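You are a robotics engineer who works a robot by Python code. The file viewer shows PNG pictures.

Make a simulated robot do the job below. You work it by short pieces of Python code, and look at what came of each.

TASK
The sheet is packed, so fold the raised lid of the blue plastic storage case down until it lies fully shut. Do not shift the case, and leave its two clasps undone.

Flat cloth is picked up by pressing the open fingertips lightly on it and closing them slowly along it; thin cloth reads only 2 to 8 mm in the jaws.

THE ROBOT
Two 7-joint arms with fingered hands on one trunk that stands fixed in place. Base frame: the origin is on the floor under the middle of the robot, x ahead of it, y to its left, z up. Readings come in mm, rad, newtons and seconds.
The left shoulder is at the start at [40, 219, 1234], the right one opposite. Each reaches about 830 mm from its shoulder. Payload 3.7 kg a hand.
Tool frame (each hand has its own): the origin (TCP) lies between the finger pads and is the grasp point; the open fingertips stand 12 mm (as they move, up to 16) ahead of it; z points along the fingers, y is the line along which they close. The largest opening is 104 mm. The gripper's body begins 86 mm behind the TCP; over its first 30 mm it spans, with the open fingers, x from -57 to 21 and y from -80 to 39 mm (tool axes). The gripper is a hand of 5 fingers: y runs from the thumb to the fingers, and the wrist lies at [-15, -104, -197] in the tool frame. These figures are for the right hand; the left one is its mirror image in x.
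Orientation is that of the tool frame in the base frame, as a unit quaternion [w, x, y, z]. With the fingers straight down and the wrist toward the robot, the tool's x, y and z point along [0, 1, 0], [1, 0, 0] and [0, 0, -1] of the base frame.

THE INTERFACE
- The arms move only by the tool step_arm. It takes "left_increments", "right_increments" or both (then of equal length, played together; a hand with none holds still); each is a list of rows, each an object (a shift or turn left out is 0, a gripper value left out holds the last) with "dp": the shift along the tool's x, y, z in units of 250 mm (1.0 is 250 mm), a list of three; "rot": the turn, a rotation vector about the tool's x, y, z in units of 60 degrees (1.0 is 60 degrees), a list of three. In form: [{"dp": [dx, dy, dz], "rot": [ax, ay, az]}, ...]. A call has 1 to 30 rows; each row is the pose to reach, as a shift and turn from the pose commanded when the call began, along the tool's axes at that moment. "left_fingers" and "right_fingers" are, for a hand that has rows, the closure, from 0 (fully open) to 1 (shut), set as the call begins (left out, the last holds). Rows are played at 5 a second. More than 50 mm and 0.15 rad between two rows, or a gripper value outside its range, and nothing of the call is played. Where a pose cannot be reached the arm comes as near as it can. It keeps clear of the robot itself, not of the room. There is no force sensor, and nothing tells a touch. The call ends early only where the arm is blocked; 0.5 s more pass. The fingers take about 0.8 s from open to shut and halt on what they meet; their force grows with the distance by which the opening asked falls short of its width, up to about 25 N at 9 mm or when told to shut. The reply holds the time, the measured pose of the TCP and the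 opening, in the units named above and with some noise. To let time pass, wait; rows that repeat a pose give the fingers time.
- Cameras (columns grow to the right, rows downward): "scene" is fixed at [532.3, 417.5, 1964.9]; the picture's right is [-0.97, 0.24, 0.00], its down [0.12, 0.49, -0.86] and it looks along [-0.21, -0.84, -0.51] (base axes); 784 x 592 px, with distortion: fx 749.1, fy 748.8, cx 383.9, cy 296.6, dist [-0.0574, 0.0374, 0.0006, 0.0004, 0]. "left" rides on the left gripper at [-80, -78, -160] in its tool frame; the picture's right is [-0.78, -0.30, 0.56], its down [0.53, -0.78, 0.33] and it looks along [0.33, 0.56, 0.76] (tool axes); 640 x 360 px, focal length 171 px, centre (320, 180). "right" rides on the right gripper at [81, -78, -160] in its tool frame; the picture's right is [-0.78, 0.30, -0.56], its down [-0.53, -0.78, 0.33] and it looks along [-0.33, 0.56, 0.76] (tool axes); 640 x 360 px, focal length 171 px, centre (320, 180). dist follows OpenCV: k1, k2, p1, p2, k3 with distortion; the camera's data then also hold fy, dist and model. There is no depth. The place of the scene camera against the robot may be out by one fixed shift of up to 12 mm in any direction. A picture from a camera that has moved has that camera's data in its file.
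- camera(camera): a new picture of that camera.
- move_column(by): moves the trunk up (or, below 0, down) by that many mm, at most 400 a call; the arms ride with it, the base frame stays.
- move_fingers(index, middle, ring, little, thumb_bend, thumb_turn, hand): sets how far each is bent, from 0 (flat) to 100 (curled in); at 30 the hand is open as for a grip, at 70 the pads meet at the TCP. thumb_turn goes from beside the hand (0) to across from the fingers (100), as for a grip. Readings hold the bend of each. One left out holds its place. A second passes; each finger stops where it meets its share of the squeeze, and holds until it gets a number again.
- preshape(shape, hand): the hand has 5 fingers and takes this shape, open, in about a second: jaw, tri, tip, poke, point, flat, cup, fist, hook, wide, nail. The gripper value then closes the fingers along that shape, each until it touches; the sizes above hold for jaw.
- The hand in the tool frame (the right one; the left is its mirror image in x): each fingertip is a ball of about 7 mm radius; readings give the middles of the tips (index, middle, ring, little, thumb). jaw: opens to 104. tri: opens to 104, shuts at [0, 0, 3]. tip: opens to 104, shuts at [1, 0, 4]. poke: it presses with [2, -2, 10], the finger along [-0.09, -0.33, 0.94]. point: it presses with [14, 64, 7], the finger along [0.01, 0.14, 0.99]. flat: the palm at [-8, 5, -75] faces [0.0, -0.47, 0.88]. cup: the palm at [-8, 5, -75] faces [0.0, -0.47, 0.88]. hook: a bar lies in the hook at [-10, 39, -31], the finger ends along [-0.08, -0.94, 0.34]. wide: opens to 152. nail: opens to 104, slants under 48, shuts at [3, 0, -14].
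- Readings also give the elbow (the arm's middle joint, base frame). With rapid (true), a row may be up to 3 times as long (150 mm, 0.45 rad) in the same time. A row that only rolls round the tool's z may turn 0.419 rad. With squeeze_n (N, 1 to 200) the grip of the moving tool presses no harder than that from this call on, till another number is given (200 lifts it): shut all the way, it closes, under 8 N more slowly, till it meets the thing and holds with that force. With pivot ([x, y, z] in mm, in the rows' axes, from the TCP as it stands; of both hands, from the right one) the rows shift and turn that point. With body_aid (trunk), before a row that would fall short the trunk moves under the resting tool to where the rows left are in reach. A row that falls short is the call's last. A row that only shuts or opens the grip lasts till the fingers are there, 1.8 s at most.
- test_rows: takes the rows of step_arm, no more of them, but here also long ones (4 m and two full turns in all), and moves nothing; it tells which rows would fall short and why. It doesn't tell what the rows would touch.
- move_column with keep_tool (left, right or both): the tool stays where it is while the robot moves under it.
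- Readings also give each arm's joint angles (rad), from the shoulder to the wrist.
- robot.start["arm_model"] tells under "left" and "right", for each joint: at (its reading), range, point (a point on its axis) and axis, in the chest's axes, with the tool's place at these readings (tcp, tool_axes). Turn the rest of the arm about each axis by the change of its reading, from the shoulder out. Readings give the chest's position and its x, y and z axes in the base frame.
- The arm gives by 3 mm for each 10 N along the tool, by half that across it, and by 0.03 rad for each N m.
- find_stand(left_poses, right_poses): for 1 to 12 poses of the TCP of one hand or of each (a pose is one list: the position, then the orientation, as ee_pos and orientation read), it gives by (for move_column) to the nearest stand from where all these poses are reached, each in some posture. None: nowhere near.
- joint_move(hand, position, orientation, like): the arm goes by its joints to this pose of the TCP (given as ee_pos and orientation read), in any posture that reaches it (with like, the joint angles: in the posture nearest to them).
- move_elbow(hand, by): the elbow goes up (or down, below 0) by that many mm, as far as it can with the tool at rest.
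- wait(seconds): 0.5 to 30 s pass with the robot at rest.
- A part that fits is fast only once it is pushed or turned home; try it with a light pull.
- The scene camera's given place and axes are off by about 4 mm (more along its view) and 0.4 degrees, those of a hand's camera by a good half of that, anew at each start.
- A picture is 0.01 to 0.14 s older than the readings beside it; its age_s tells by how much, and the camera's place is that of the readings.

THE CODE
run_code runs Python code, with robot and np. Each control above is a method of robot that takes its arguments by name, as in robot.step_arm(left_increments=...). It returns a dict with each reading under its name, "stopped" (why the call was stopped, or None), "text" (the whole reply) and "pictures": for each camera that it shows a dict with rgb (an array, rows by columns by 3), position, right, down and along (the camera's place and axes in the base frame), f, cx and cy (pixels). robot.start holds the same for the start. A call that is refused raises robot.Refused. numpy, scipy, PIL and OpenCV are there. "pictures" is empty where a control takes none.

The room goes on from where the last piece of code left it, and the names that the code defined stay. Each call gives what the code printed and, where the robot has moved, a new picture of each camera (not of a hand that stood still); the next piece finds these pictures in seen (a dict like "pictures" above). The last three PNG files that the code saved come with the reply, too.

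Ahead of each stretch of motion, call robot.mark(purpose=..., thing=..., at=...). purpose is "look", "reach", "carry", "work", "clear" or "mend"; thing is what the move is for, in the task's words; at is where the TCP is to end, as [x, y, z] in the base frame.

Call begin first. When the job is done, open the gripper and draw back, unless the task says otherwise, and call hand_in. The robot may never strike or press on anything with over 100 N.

Request:
begin()

```text
The code runs in /workdir/runs/start0.
time: 0.0
left_ee_pos: [290.3, -48.9, 1559.0]
left_orientation: [0.001, 0.708, 0.706, 0.001]
left_gripper_width: 103.6
left_shape: jaw
left_bend: [30.0, 30.0, 30.0, 30.0, 30.0, 97.0]
left_fingertips: [[-5.6, 57.9, 3.1], [10.8, 58.4, 3.6], [27.7, 60.4, 0.1], [43.1, 57.2, -18.6], [0.4, -59.9, 2.0]]
left_joint angles: [2.901, -0.159, -1.677, 0.571, 2.143, -2.009, 0.824]
left_elbow: [114.4, 149.1, 1534.5]
right_ee_pos: [201.4, -298.7, 1556.8]
right_orientation: [0.0, 0.707, 0.707, 0.001]
right_gripper_width: 104.0
right_shape: jaw
right_bend: [30.0, 30.0, 30.0, 30.0, 30.0, 97.0]
right_fingertips: [[6.3, 58.2, 3.1], [-11.5, 57.9, 4.5], [-26.9, 58.7, -0.3], [-43.0, 57.2, -19.6], [-0.3, -59.2, 1.8]]
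right_joint angles: [0.271, 2.536, 0.803, 1.155, 2.37, -2.009, 0.351]
right_elbow: [-18.2, -390.4, 1497.7]
trunk travel left (down, up): [-471.0, 0.0]
chest position: [-0.5, -1.7, 1233.4]
chest axes: [[1.0, -0.0004, 0.0], [0.0004, 1.0, 0.0017], [0.0, -0.0017, 1.0]]
at 0 s; pictures: scene, right, left
```

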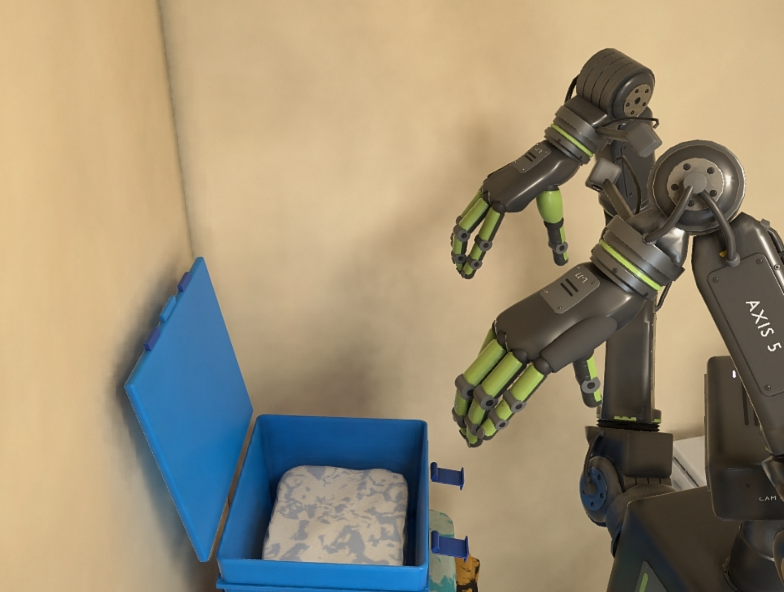

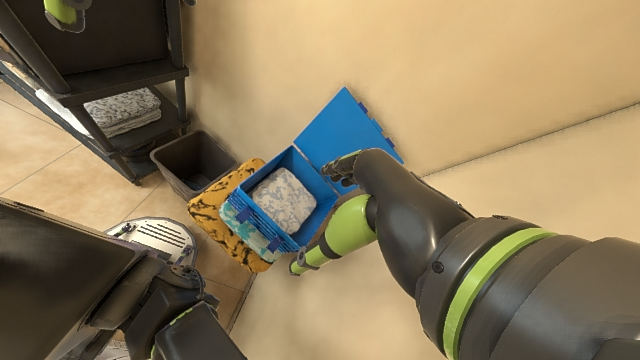

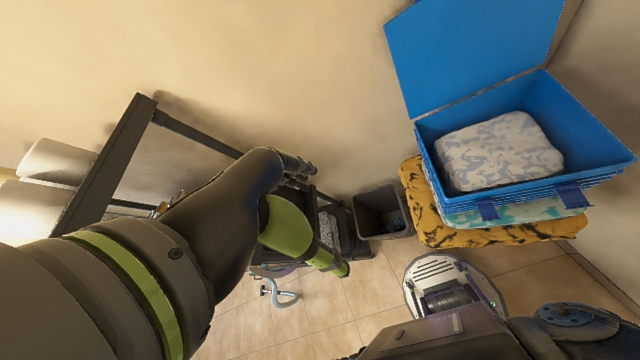

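```python
import numpy as np, cv2, json
from PIL import Image
S=robot.start
print(S.keys())
for k,p in S['pictures'].items():
    print(k,{a:(b if a!='rgb' else b.shape) for a,b in p.items()})
print(S['arm_model'])
P0=S['pictures']
def crop(p,box,s,name):
    im=Image.fromarray(np.asarray(p['rgb']).astype(np.uint8)).crop(box)
    im=im.resize((im.width*s,im.height*s),Image.BICUBIC); im.save(name)
crop(P0['scene'],(100,240,500,592),3,'a.png')
crop(P0['right'],(180,70,420,290),5,'b.png')
crop(P0['left'],(370,0,640,260),4,'c.png')
```

```text
dict_keys(['stopped', 'text', 'time', 'left_ee_pos', 'left_orientation', 'left_gripper_width', 'left_shape', 'left_bend', 'left_fingertips', 'left_joint angles', 'left_elbow', 'right_ee_pos', 'right_orientation', 'right_gripper_width', 'right_shape', 'right_bend', 'right_fingertips', 'right_joint angles', 'right_elbow', 'trunk travel left (down, up)', 'chest position', 'chest axes', 'pictures', 'arm_model'])
scene {'position': array([ 532.3,  417.5, 1964.9]), 'right': array([-0.9709,  0.2396,  0.    ]), 'down': array([ 0.1211,  0.4908, -0.8628]), 'along': array([-0.2068, -0.8377, -0.5055]), 'f': 749.1, 'cx': 383.9, 'cy': 296.6, 'fy': 748.8, 'dist': array([-0.0574,  0.0374,  0.0006,  0.0004,  0.    ]), 'model': 'radial', 'age_s': 0.021, 'rgb': (592, 784, 3)}
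right {'position': array([ 124. , -219.8, 1717.3]), 'right': array([ 0.2958, -0.7775,  0.5549]), 'down': array([-0.7774, -0.5335, -0.333 ]), 'along': array([ 0.555 , -0.333 , -0.7623]), 'f': 171.1, 'cx': 320.0, 'cy': 180.0, 'age_s': 0.043, 'rgb': (360, 640, 3)}
left {'position': array([ 212.6, -128.9, 1718.3]), 'right': array([-0.2974, -0.7766, -0.5554]), 'down': array([-0.7756,  0.5357, -0.3339]), 'along': array([ 0.5568,  0.3314, -0.7617]), 'f': 171.1, 'cx': 320.0, 'cy': 180.0, 'age_s': 0.031, 'rgb': (360, 640, 3)}
{'left': {'at': [2.90109, -0.15952, -1.67709, 0.57002, 2.14344, -2.00922, 0.82397], 'range': [[-1.15192, 2.96706], [-0.40143, 2.56563], [-2.56563, 2.56563], [0.03491, 2.51327], [-2.86234, 2.86234], [-2.00713, 2.00713], [-3.00197, 3.00197]], 'point': [[40.0, 152.7, 0.3], [40.0, 221.3, 0.2], [62.3, 206.3, 91.5], [115.9, 151.8, 300.9], [139.1, 104.5, 381.0], [185.6, -27.3, 522.8], [218.8, -27.5, 478.9]], 'axis': [[0.0, -1.0, 0.0017], [-0.9712, 0.0004, 0.2381], [-0.2351, 0.1572, -0.9592], [0.9698, 0.1044, -0.2206], [-0.2332, 0.6622, -0.7121], [-0.5858, -0.6802, -0.4407], [-0.6037, 0.0034, 0.7972]], 'slides': [False, False, False, False, False, False, False], 'tcp': [290.5, -43.1, 325.8], 'tool_axes': [[0.001, 1.0, -0.0035], [1.0, -0.001, 0.0024], [0.0024, -0.0035, -1.0]]}, 'right': {'at': [0.27088, 2.53614, 0.80198, 1.15454, 2.36963, -2.00887, 0.35046], 'range': [[-1.15192, 2.96706], [-0.40143, 2.56563], [-2.56563, 2.56563], [0.03491, 2.51327], [-2.86234, 2.86234], [-2.00713, 2.00713], [-3.00197, 3.00197]], 'point': [[40.0, -148.5, 0.8], [40.0, -217.0, 1.0], [19.0, -271.1, 76.4], [-18.6, -385.3, 264.2], [12.5, -371.2, 353.7], [96.9, -309.1, 523.0], [130.0, -309.2, 479.1]], 'axis': [[0.0, -1.0, 0.0017], [-0.9635, -0.0005, -0.2676], [-0.2201, -0.5678, 0.7932], [-0.7984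, 0.572, 0.1879], [0.4236, 0.3119, 0.8505], [0.2737, -0.9391, 0.208], [0.6023, -0.0013, -0.7982]], 'slides': [False, False, False, False, False, False, False], 'tcp': [201.4, -294.4, 325.8], 'tool_axes': [[0.0004, 1.0, -0.0014], [1.0, -0.0004, 0.0007], [0.0007, -0.0014, -1.0]]}}
at 0 s; pictures: a.png, b.png, c.png
```

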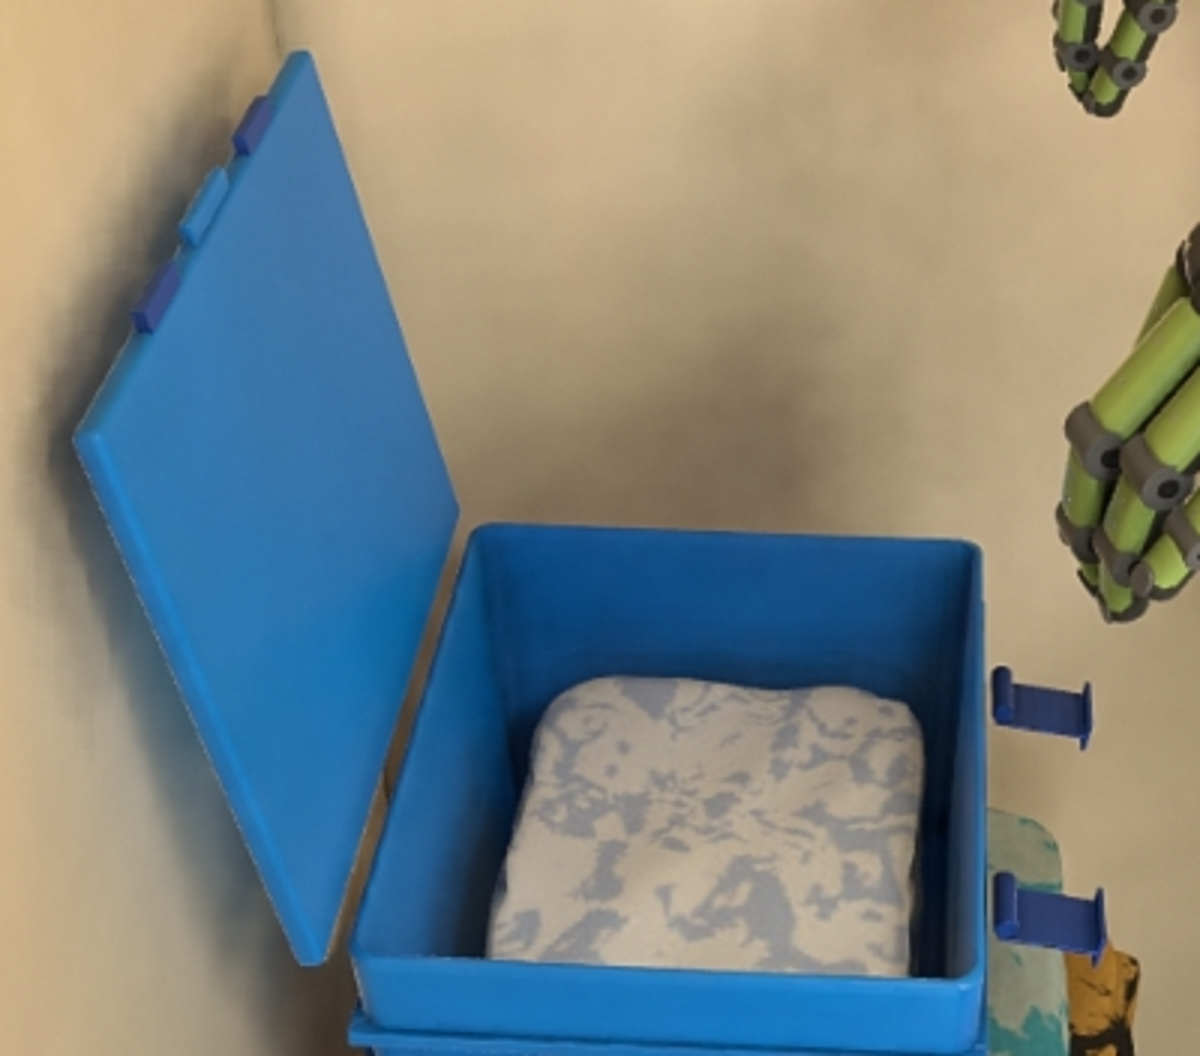

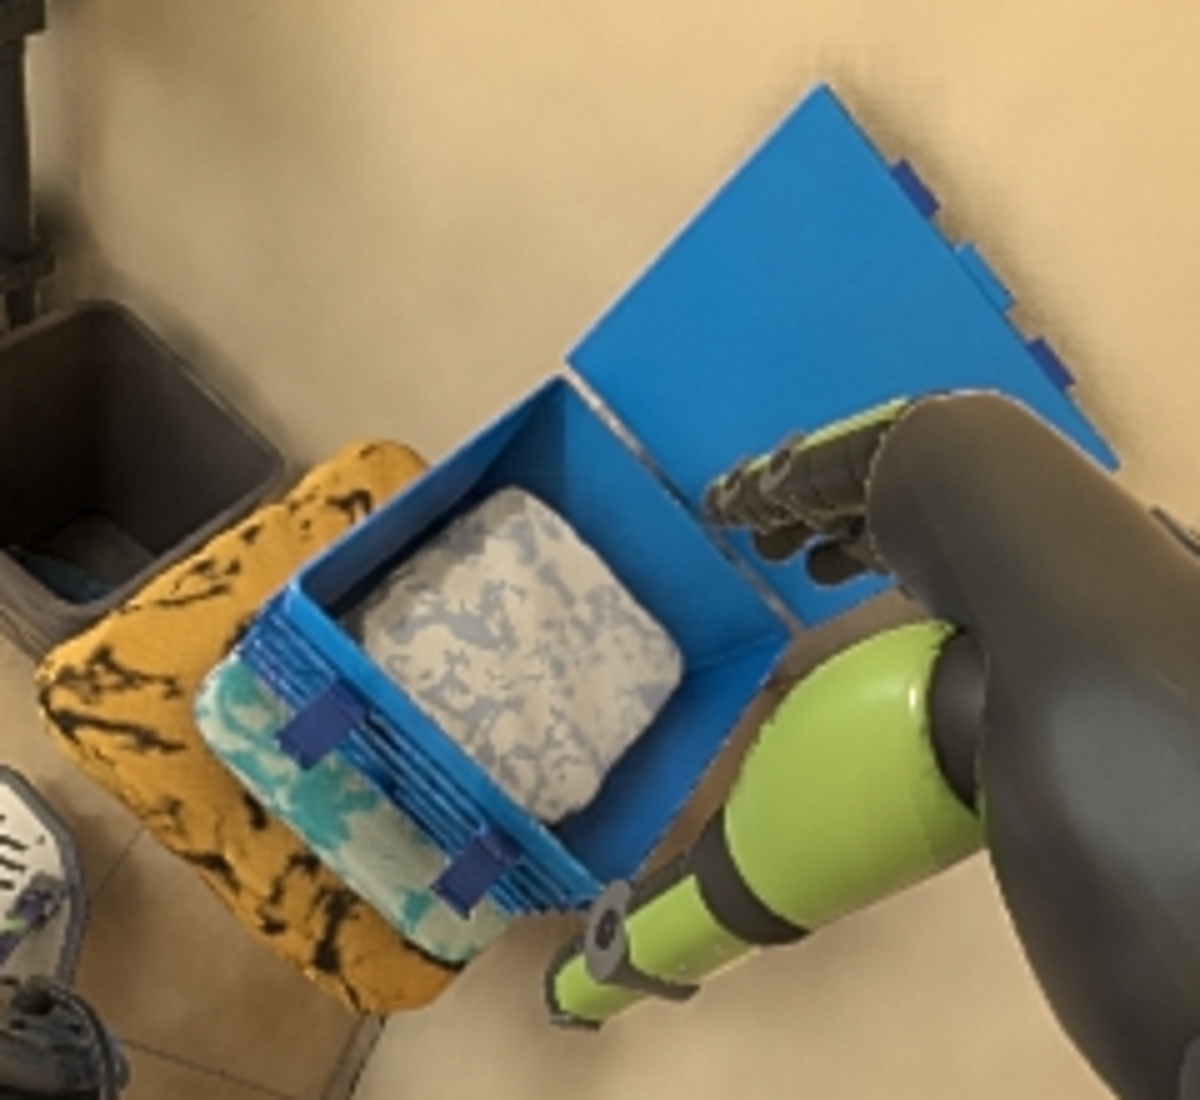

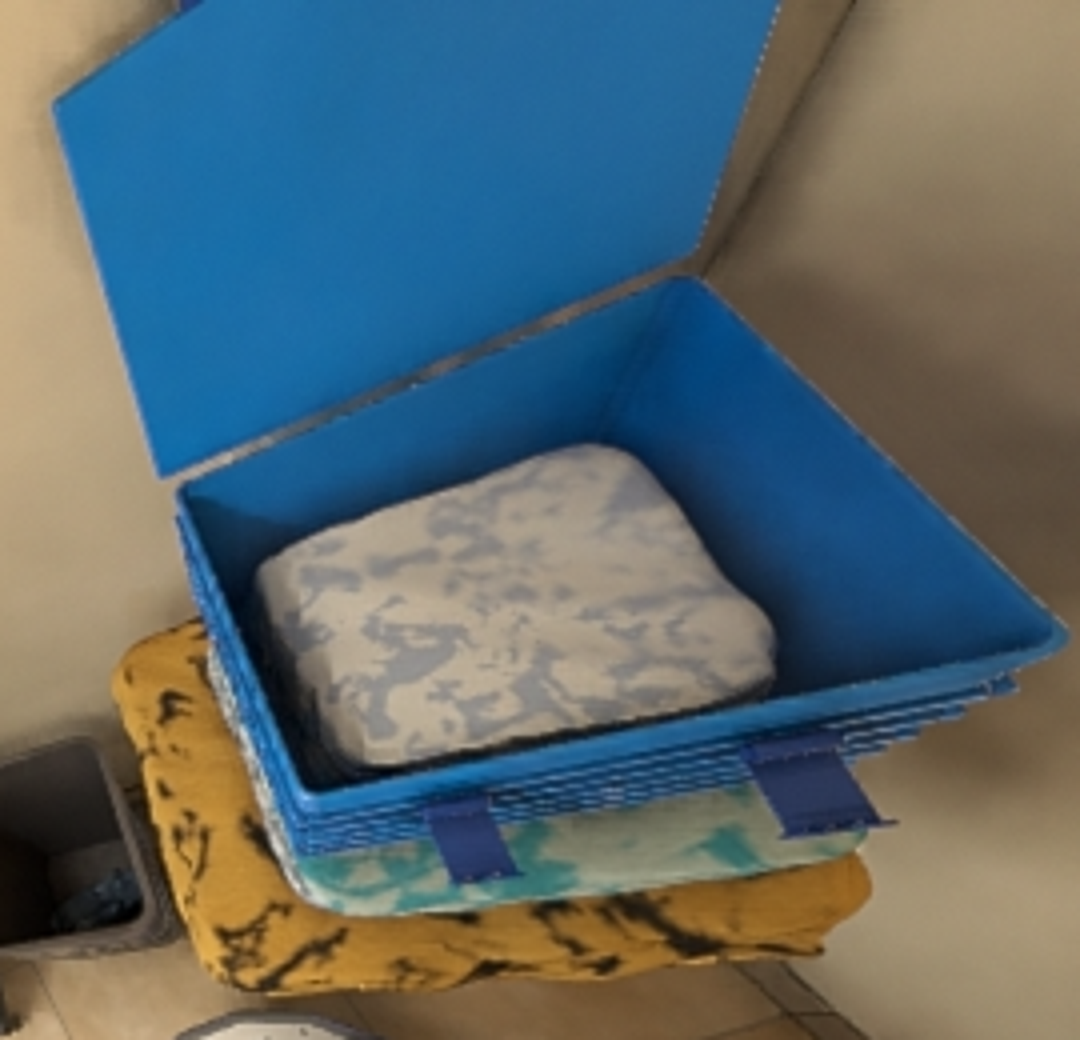

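```python
def ray(p,u,v):
    if 'dist' in p:
        K=np.array([[p['f'],0,p['cx']],[0,p.get('fy',p['f']),p['cy']],[0,0,1]])
        x,y=cv2.undistortPoints(np.array([[[u,v]]],float),K,np.array(p['dist']))[0,0]
    else: x,y=(u-p['cx'])/p['f'],(v-p['cy'])/p['f']
    d=np.array(p['right'])*x+np.array(p['down'])*y+np.array(p['along'])
    return np.array(p['position'],float),d/np.linalg.norm(d)
def proj(p,X):
    X=np.atleast_2d(X)-p['position']
    c=np.stack([X@p['right'],X@p['down'],X@p['along']],1)
    K=np.array([[p['f'],0,p['cx']],[0,p.get('fy',p['f']),p['cy']],[0,0,1]])
    return cv2.projectPoints(c,np.zeros(3),np.zeros(3),K,np.array(p.get('dist',np.zeros(5)),float))[0][:,0]
def tri(rs):
    A=sum(np.eye(3)-np.outer(d,d) for o,d in rs); b=sum((np.eye(3)-np.outer(d,d))@o for o,d in rs)
    X=np.linalg.solve(A,b)
    return X,[round(float(np.linalg.norm(np.cross(X-o,d))),1) for o,d in rs]
A=lambda u,v:ray(P0['scene'],100+u/3-.5,240+v/3-.5)
B=lambda u,v:ray(P0['right'],180+u/5-.5,70+v/5-.5)
C=lambda u,v:ray(P0['left'],370+u/4-.5,v/4-.5)
pts={'lidtop+y':[A(95,436),B(823,85),C(55,103)],
'lidtop-y':[A(308,52),B(1118,468)],
'lidbot+y':[A(320,962),B(567,358),C(162,478)],
'lidbot-y':[A(458,513),B(805,630),C(697,252)],
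'rimback+y':[A(350,955),B(560,374),C(176,490)],
'rimback-y':[A(475,524),B(794,635),C(697,273)],
'rimfront+y':[A(982,982),B(291,583),C(303,810)],
'rimfront-y':[A(982,541),C(1072,635)],
'tab':[A(203,205),B(985,277)],
'catch+y':[A(157,297),B(915,188)],
'catch-y':[A(252,124),B(1052,362)],
'clasp+y tip':[A(1100,925),B(300,750),C(488,880)],
'clasp-y tip':[A(1088,715),B(450,900),C(838,830)],
}
T={}
for k,r in pts.items():
    X,e=tri(r);T[k]=X;print(k,X.round(1),e)
```

```text
lidtop+y [ 646.9 -296.2 1462.7] [1.5, 2.3, 3.6]
lidtop-y [ 557.3 -588.  1462. ] [1.7, 1.7]
lidbot+y [ 599.9 -281.5 1179.9] [1.9, 0.6, 2.5]
lidbot-y [ 510.8 -574.5 1180.1] [0.5, 3.1, 3.2]
rimback+y [ 586.1 -284.3 1175.5] [0.1, 1.3, 1.4]
rimback-y [ 502.1 -568.  1175.7] [0.9, 3.0, 3.1]
rimfront+y [ 321.8 -206.1 1174.9] [0.9, 3.4, 2.5]
rimfront-y [ 241.3 -485.9 1181.8] [4.5, 4.5]
tab [ 606.  -443.5 1467.1] [1.6, 1.6]
catch+y [ 624.  -375.9 1466.9] [1.1, 1.1]
catch-y [ 584.3 -508.7 1468.6] [1.6, 1.6]
clasp+y tip [ 247.2 -266.  1125.5] [4.1, 4.5, 0.8]
clasp-y tip [ 206.7 -397.8 1127.3] [2.9, 1.7, 2.2]
at 0 s; pictures: none, as the robot has not moved
```

```python
crop(P0['scene'],(100,0,300,420),3,'a.png')
crop(P0['right'],(0,0,640,360),2,'b.png')
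crop(P0['left'],(0,0,640,360),2,'c.png')
```

```text
at 0 s; pictures: a.png, b.png, c.png
```

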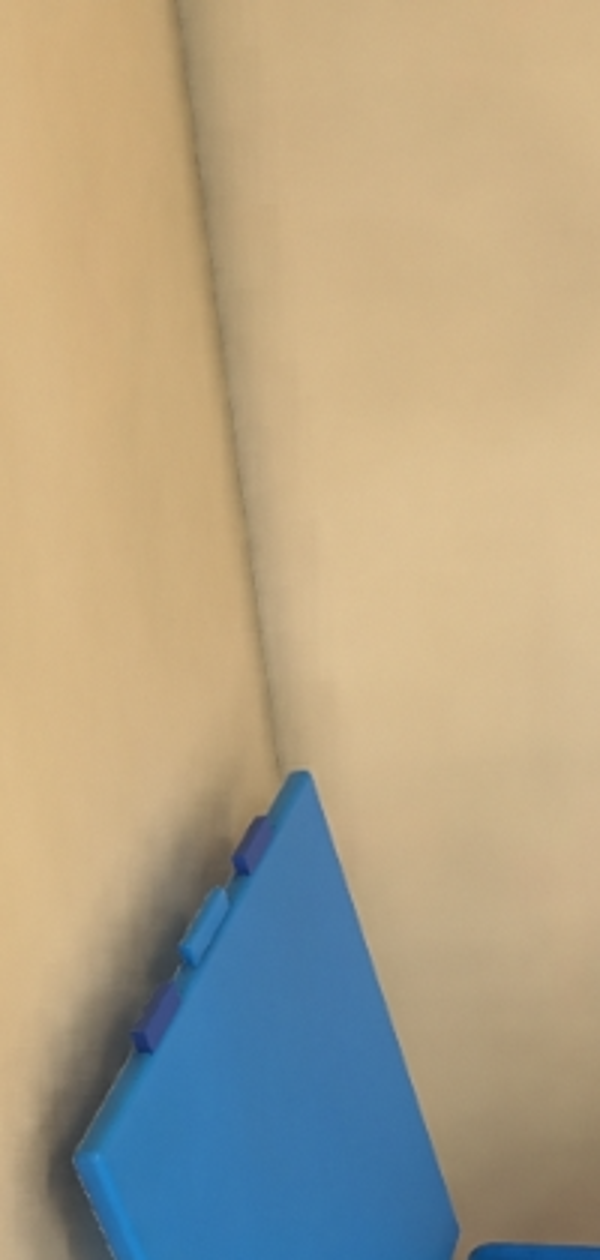

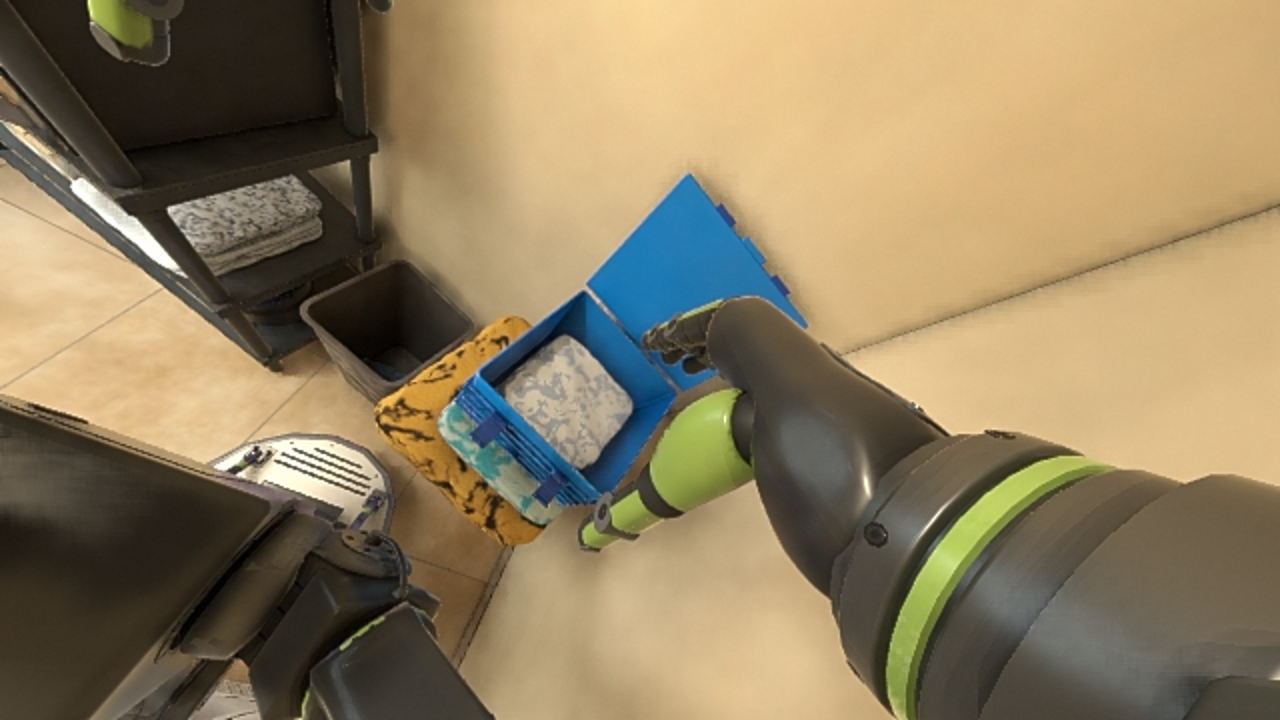

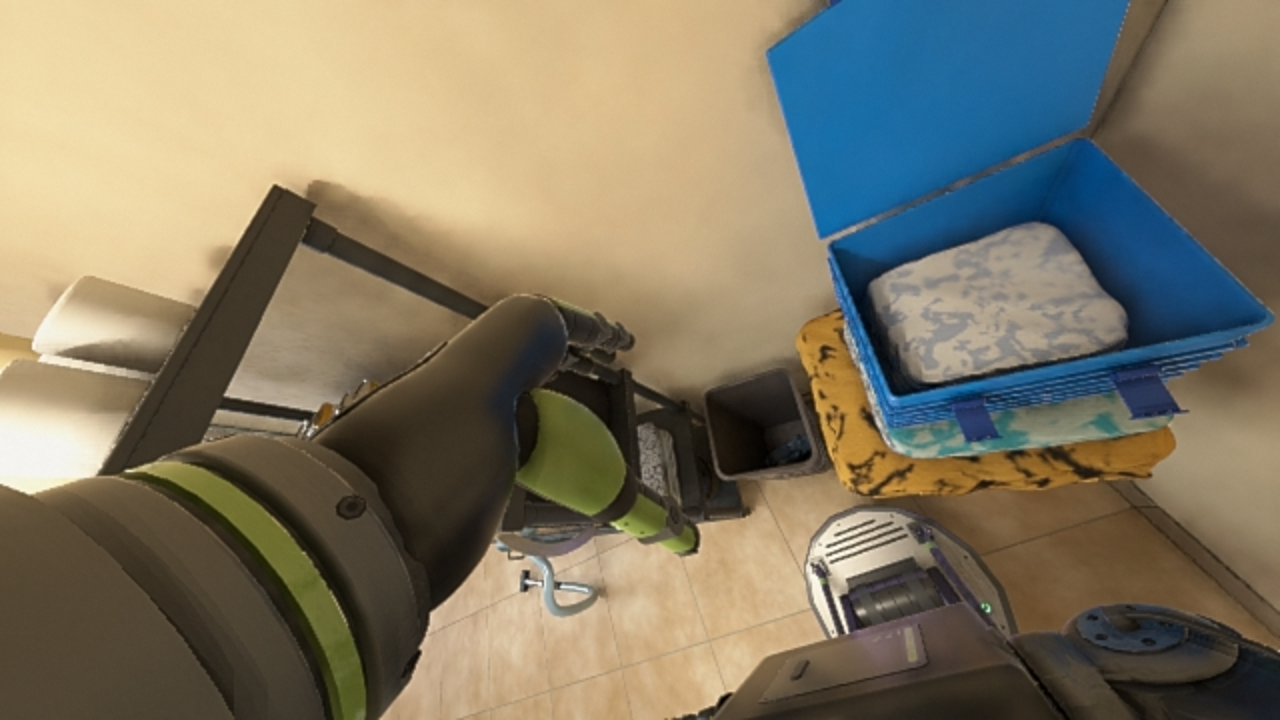

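```python
A2=lambda u,v:ray(P0['scene'],100+u/3-.5,v/3-.5)
B2=lambda u,v:ray(P0['right'],u/2-.5,v/2-.5)
C2=lambda u,v:ray(P0['left'],u/2-.5,v/2-.5)
rs=[A2(177,10),A2(280,755),A2(232,400),B2(850,351),B2(1275,209),B2(1060,278),C2(1095,134),C2(1165,3)]
M=[];b=[]
for o,d in rs:
    n=np.array([-d[1],d[0]]);n/=np.linalg.norm(n);M.append(n);b.append(n@o[:2]);print(np.degrees(np.arctan2(d[1],d[0])).round(2),end=' ')
cor,res,_,_=np.linalg.lstsq(np.array(M),np.array(b),rcond=None);print('\ncorner',cor,np.array(M)@cor-b)
def onz(r,z):o,d=r;return o+d*(z-o[2])/d[2]
for nm,a,b_ in [('tile',C2(985,555),C2(1140,512)),('tile2',C2(430,690),C2(810,612)),('tile3',B2(5,388),B2(160,290)),('tile4',B2(240,447),B2(330,362)),('tile5',B2(0,198),B2(130,262)),('tile6',C2(683,560),C2(728,690)),('skirt',C2(1108,484),C2(1275,635)),('skirtR',B2(503,548),B2(452,660))]:
    p,q=onz(a,0),onz(b_,0);print(nm,p.round(),q.round(),np.degrees(np.arctan2(*(q-p)[[1,0]])).round(1))
h=np.array([.291,.957,0]);h/=np.linalg.norm(h);f=np.array([-h[1],h[0],0]);up=np.array([0,0,1.])
H0=(T['lidbot+y']+T['lidbot-y'])/2
for k,X in T.items():print(k,np.round([(X-H0)@f,(X-H0)@h,X[2]],1))
print('corner',(np.r_[cor,0]-H0)@f,(np.r_[cor,0]-H0)@h)
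```

```text
-87.87 -87.87 -87.91 -46.25 -46.69 -46.26 -57.3 -57.23 
corner [ 573.30743704 -691.19628535] [-0.17150373 -0.16301061  0.63807952 -1.38931187  3.61078219 -1.26668248
 -0.19001232 -1.01337194]
tile [   6. -295.    0.] [  -6. -693.    0.] -91.7
tile2 [ 200. 2947.    0.] [ -1. 328.   0.] -94.4
tile3 [ 71. 790.   0.] [474. 795.   0.] 0.7
tile4 [139. 290.   0.] [509. 284.   0.] -0.9
tile5 [ 512. 1220.    0.] [513. 909.   0.] -89.9
tile6 [329. 790.   0.] [-159.  782.    0.] -179.1
skirt [  79. -690.    0.] [-301. -695.    0.] -179.3
skirtR [ 140. -677.    0.] [-239. -687.    0.] -178.5
lidtop+y [ -49.2  152.8 1462.7]
lidtop-y [ -48.4 -152.5 1462. ]
lidbot+y [  -0.   153.1 1179.9]
lidbot-y [   0.  -153.1 1180.1]
rimback+y [  12.4  146.4 1175.5]
rimback-y [  10.3 -149.4 1175.7]
rimfront+y [ 288.   144.4 1174.9]
rimfront-y [ 283.7 -146.8 1181.8]
tab [-5.2900e+01 -1.0000e-01  1.4671e+03]
catch+y [ -50.5   69.8 1466.9]
catch-y [ -51.2  -68.8 1468.6]
clasp+y tip [ 342.    65.3 1125.5]
clasp-y tip [ 342.3  -72.5 1127.3]
corner -93.7317883464519 -246.57635740684657
at 0 s; pictures: none, as the robot has not moved
```

```python
for nm,a,b_ in [('shelf front',B2(0,147),B2(220,312)),('shelf side',B2(222,312),B2(378,247)),('shelf2 side',B2(130,213),B2(377,151)),('top side',C2(278,186),C2(105,470)),('binback',B2(403,260),B2(473,322)),('binside',B2(303,305),B2(398,260)),('binbackL',C2(706,393),C2(785,368))]:
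    p,q=onz(a,300),onz(b_,300);print(nm,p.round(),q.round(),np.degrees(np.arctan2(*(q-p)[[1,0]])).round(1))
for nm,r in [('foot',[B2(274,368),C2(747,513)]),('bin back+y',[B2(400,260),C2(705,393)]),('shelf2 back',[B2(377,140),C2(630,372)]),('shelf1 back',[B2(380,243),C2(690,403)])]:
    X,e=tri(r);print(nm,X.round(),e,round((X-H0)@f))
crop(P0['scene'],(115,245,225,405),7,'a.png')
crop(P0['scene'],(180,500,300,592),8,'b.png')
crop(P0['right'],(335,80,415,170),12,'c.png')
```

```text
shelf front [ 557. 1076.  300.] [431. 490. 300.] -102.2
shelf side [433. 487. 300.] [895. 362. 300.] -15.2
shelf2 side [564. 817. 300.] [1279.  634.  300.] -14.4
top side [1.008099e+06 6.998370e+05 3.000000e+02] [-5.828800e+05 -1.292088e+06  3.000000e+02] -128.6
binback [905. 273. 300.] [833. -64. 300.] -102.1
binside [564. 370. 300.] [893. 285. 300.] -14.5
binbackL [888. 240. 300.] [ 801. -107.  300.] -104.1
foot [399. 384.  33.] [1.3, 1.3] 386
bin back+y [737. 168. 607.] [7.5, 7.5] -1
shelf2 back [ 706.  211. 1032.] [0.9, 0.9] 42
shelf1 back [703. 208. 683.] [2.0, 2.0] 44
at 0 s; pictures: a.png, b.png, c.png
```

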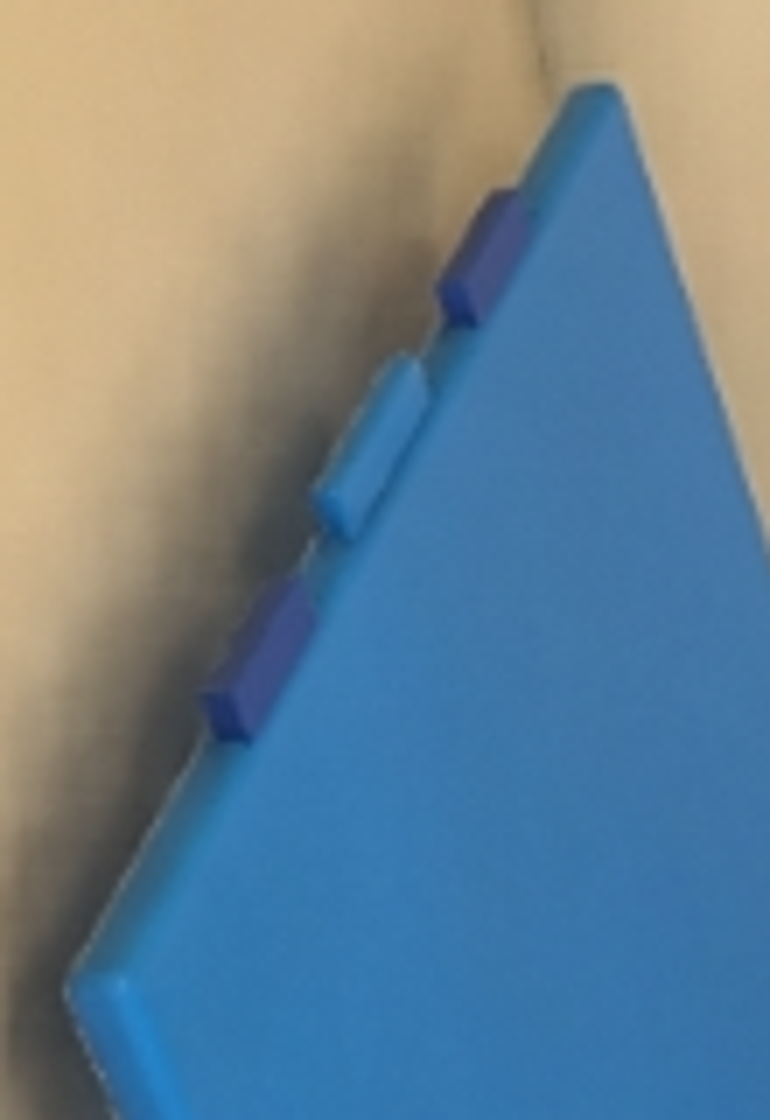

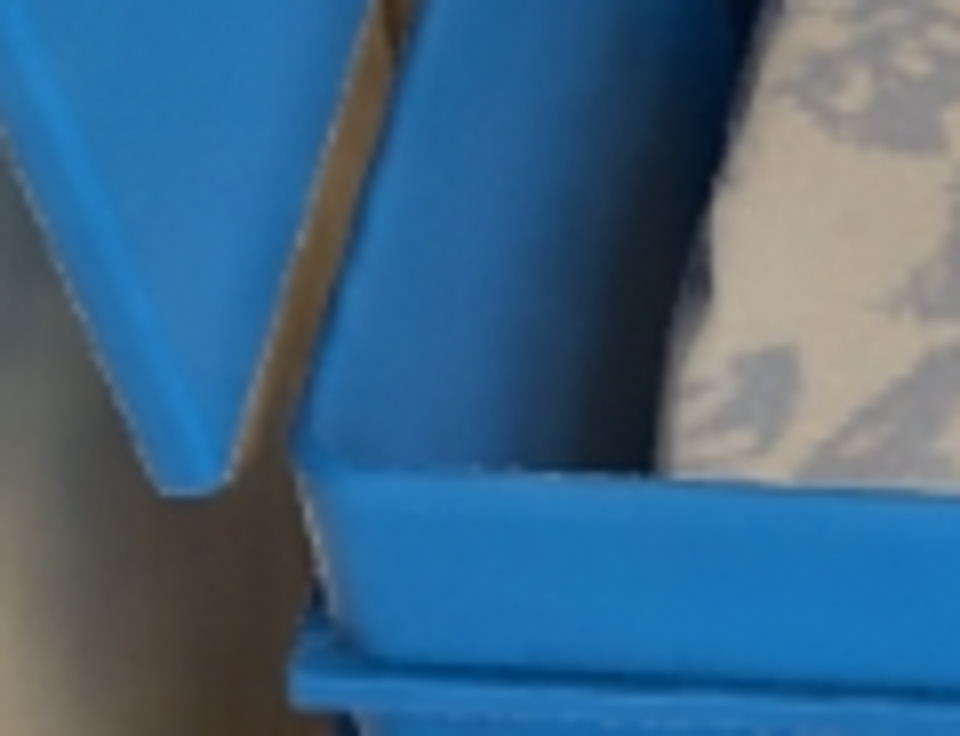

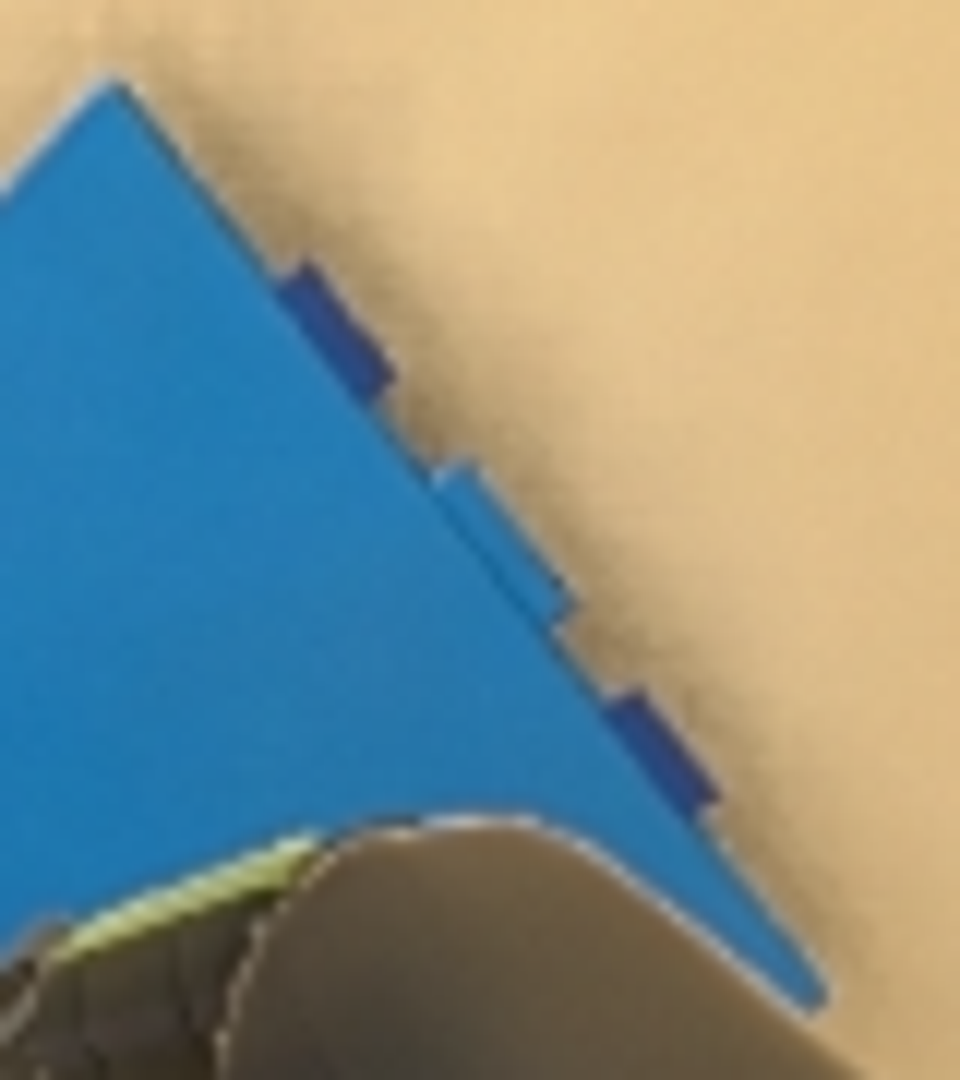

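```python
from scipy.ndimage import gaussian_filter
def avg(cam,n=8):
    ims=[];ps=[]
    for i in range(n):
        p=robot.camera(camera=cam)['pictures'][cam];ims.append(np.asarray(p['rgb'],float));ps.append(p)
    q=dict(ps[-1]);q['rgb']=np.mean(ims,0)
    for k in ['position','right','down','along']:q[k]=np.mean([p[k] for p in ps],0)
    return q
PA={c:avg(c) for c in ['scene','left','right']}
def warp(p,ang,off=0,s=np.arange(0,1200,2.),z=np.arange(1900,700,-2.)):
    a=np.radians(ang);d=np.array([np.sin(a),np.cos(a),0]);n=np.array([np.cos(a),-np.sin(a),0])
    Sg,Z=np.meshgrid(s,z)
    X=np.r_[cor,0]+off*n+Sg[...,None]*d+Z[...,None]*up
    uv=proj(p,X.reshape(-1,3)).reshape(*Sg.shape,2).astype(np.float32)
    dep=(X-p['position'])@p['along']
    uv[dep<150]=-100
    return cv2.remap(p['rgb'].astype(np.float32),uv[...,0],uv[...,1],cv2.INTER_LINEAR)
out=[]
for c in PA:
    w=warp(PA[c],14);g=np.log(w.mean(2)+1);hp=gaussian_filter(g,2)-gaussian_filter(g,14)
    out.append(np.vstack([w,np.repeat(np.clip(128+hp*6000,0,255)[...,None],3,2)])[:,::-1])
Image.fromarray(np.hstack(out).astype(np.uint8)).save('a.png')
```

```text
at 0 s; pictures: a.png
```

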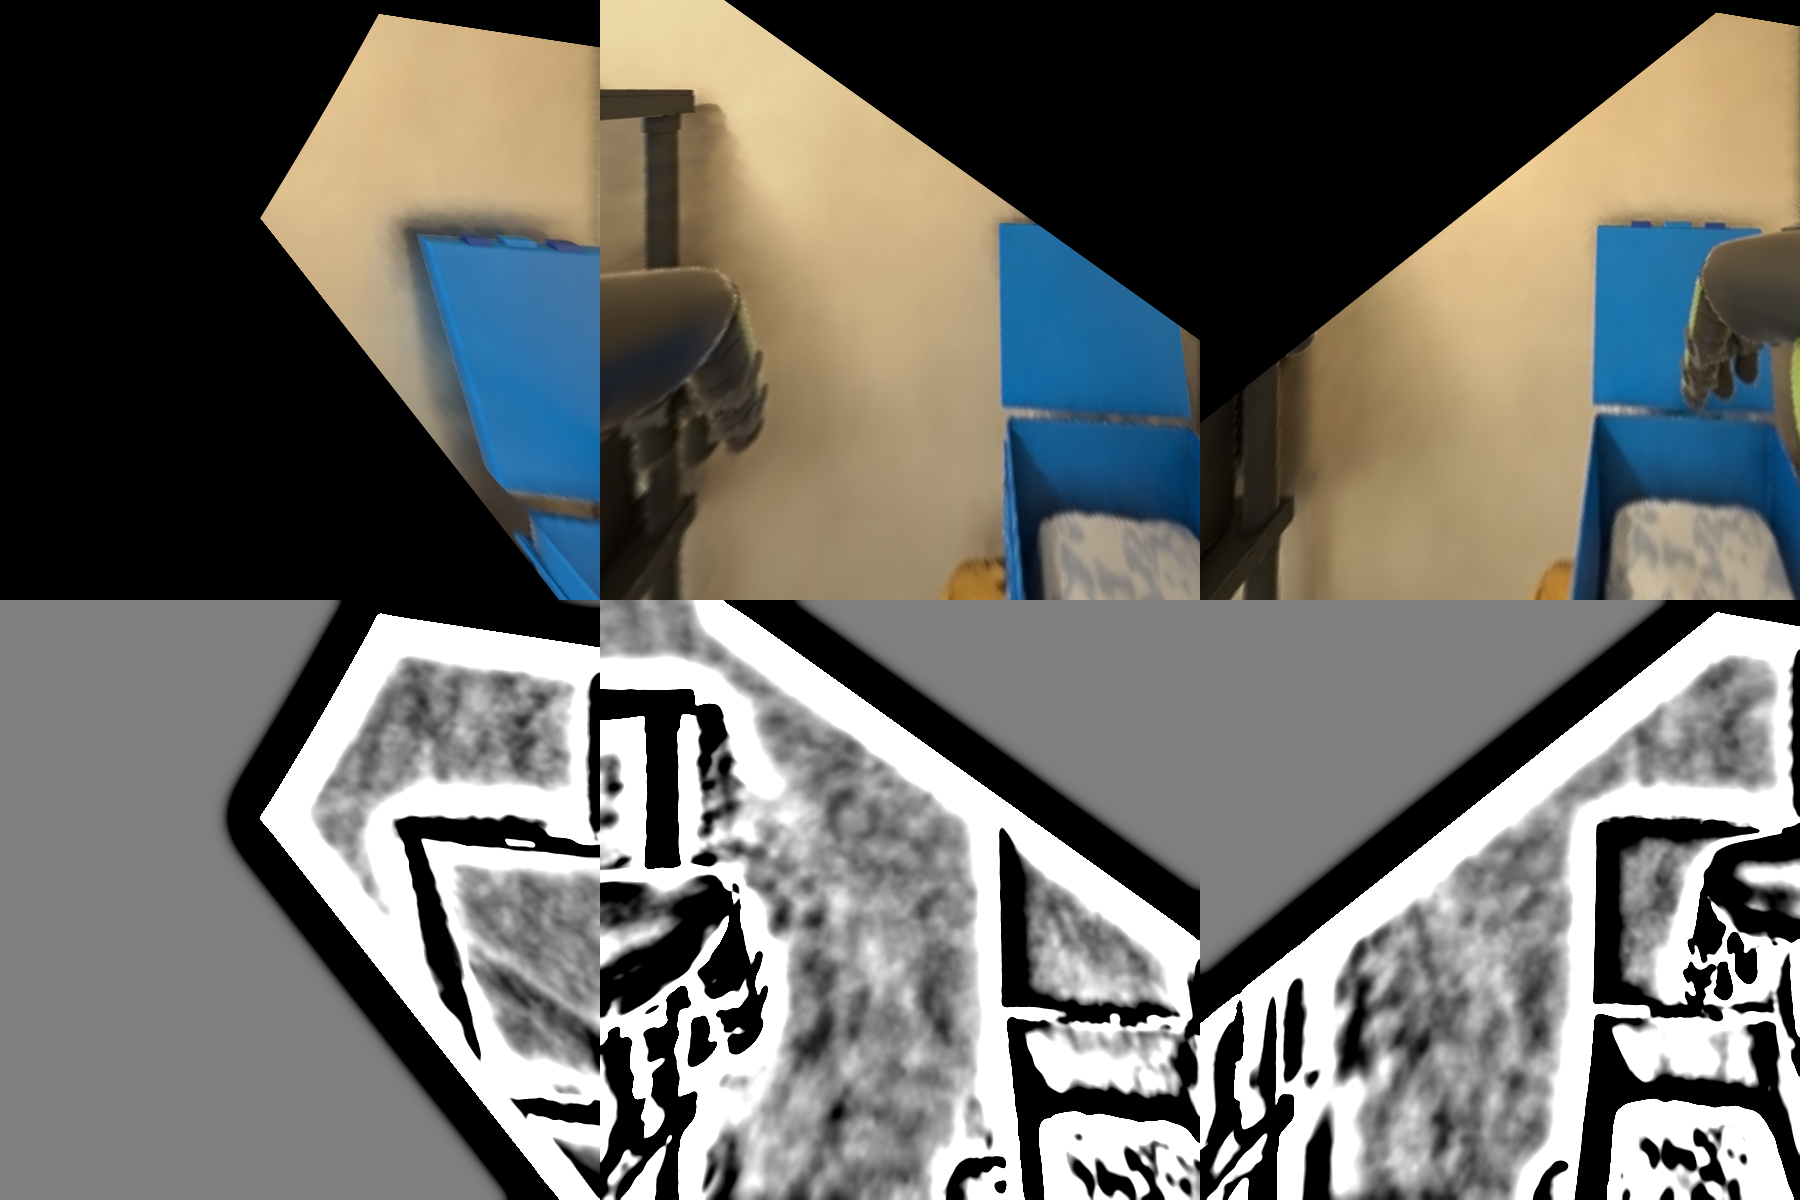

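```python
def hpw(p,ang,off,s,z):
    w=warp(p,ang,off,s,z)
    m=((w[...,0]>w[...,2]*1.25)&(w.mean(2)>120)).astype(np.uint8)
    m=cv2.erode(m,np.ones((9,9),np.uint8)).astype(float)
    g=np.log(w.mean(2)+1)*m
    F=lambda sg:gaussian_filter(g,sg)/(gaussian_filter(m,sg)+1e-6)
    hp=F(1.2)-F(5)
    m2=cv2.erode(m.astype(np.uint8),np.ones((11,11),np.uint8))>0
    return np.clip(hp,-.006,.006),m2
for (c1,c2,s0,s1,z0,z1) in [('scene','right',50,220,1520,1850),('scene','right',200,420,1520,1750),('scene','right',440,650,1300,1600),('scene','left',440,650,1200,1550),('right','left',460,800,900,1450)]:
    s=np.arange(s0,s1,2.);z=np.arange(z1,z0,-2.)
    res=[]
    for off in np.arange(-30,42,3):
        a,m1=hpw(PA[c1],14,off,s,z);b,m2=hpw(PA[c2],14,off,s,z)
        best=(-1,0)
        for dz in range(-3,4):
            bb=np.roll(b,dz,0);m=m1&np.roll(m2,dz,0)
            if m.sum()>300:
                best=max(best,(np.corrcoef(a[m],bb[m])[0,1],dz))
        res.append((int(off),round(float(best[0]),2),best[1]))
    print(c1,c2,s0,s1,sorted(res,key=lambda r:-r[1])[:6])
```

```text
scene right 50 220 [(3, 0.61, -2), (6, 0.47, 0), (0, 0.46, -3), (9, 0.27, 2), (-3, 0.24, -3), (-12, 0.23, -3)]
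scene right 200 420 [(3, 0.66, -2), (6, 0.61, -1), (0, 0.34, -3), (9, 0.26, 0), (36, 0.17, -1), (33, 0.14, 0)]
scene right 440 650 [(9, 0.59, 0), (6, 0.58, -2), (12, 0.35, 1), (3, 0.29, -3), (-15, 0.16, -3), (-12, 0.14, 2)]
scene left 440 650 [(6, 0.58, 0), (9, 0.51, 2), (3, 0.44, -1), (12, 0.32, 3), (0, 0.22, -3), (15, 0.16, 3)]
right left 460 800 [(6, 0.59, 3), (9, 0.59, 3), (12, 0.59, 3), (15, 0.59, 3), (3, 0.58, 3), (18, 0.58, 2)]
at 0 s; pictures: none, as the robot has not moved
```

```python
from scipy.spatial.transform import Rotation as Rot, Slerp
def Rq(q):return Rot.from_quat([q[1],q[2],q[3],q[0]]).as_matrix()
def qR(R):q=Rot.from_matrix(R).as_quat();return [q[3],q[0],q[1],q[2]]
def overlay(p,box,s,name,pts=(),lines=()):
    im=Image.fromarray(np.asarray(p['rgb']).astype(np.uint8)).crop(box)
    im=np.array(im.resize((im.width*s,im.height*s),Image.BICUBIC))
    tf=lambda X:((proj(p,np.array(X,float))-box[:2]+.5)*s).round().astype(int)
    for L,col in lines:
        L=np.array(L,float);LL=np.vstack([np.linspace(L[i],L[i+1],8) for i in range(len(L)-1)])
        cv2.polylines(im,[tf(LL).reshape(-1,1,2).astype(np.int32)],False,col,1,cv2.LINE_AA)
    for X,col in pts:
        u=tf(X)[0];cv2.circle(im,(int(u[0]),int(u[1])),3,col,-1)
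    Image.fromarray(im).save(name)
for hand,box,name,x0 in [('right',(435,120,600,295),'a.png',6),('left',(435,250,660,465),'b.png',-6)]:
    R=Rq(S[hand+'_orientation']);t=np.array(S[hand+'_ee_pos'])
    pts=[(t+R@np.array(q),(255,0,0)) for q in S[hand+'_fingertips']]
    xx=6 if hand=='right' else 28
    L=[([t+R@[xx,y,-140],t+R@[xx,y,20]],(0,0,255) if y else (255,0,255)) for y in range(-80,81,20)]+[([t+R@[xx,-80,z],t+R@[xx,80,z]],(0,0,255) if z else (255,0,255)) for z in range(-140,21,20)]
    overlay(PA['scene'],box,6 if hand=='right' else 5,name,pts,L)
R=Rq(S['left_orientation']);t=np.array(S['left_ee_pos'])
overlay(PA['left'],(220,130,380,300),6,'c.png',[(t+R@np.array(q),(255,0,0)) for q in S['left_fingertips']])
```

```text
at 0 s; pictures: a.png, b.png, c.png
```

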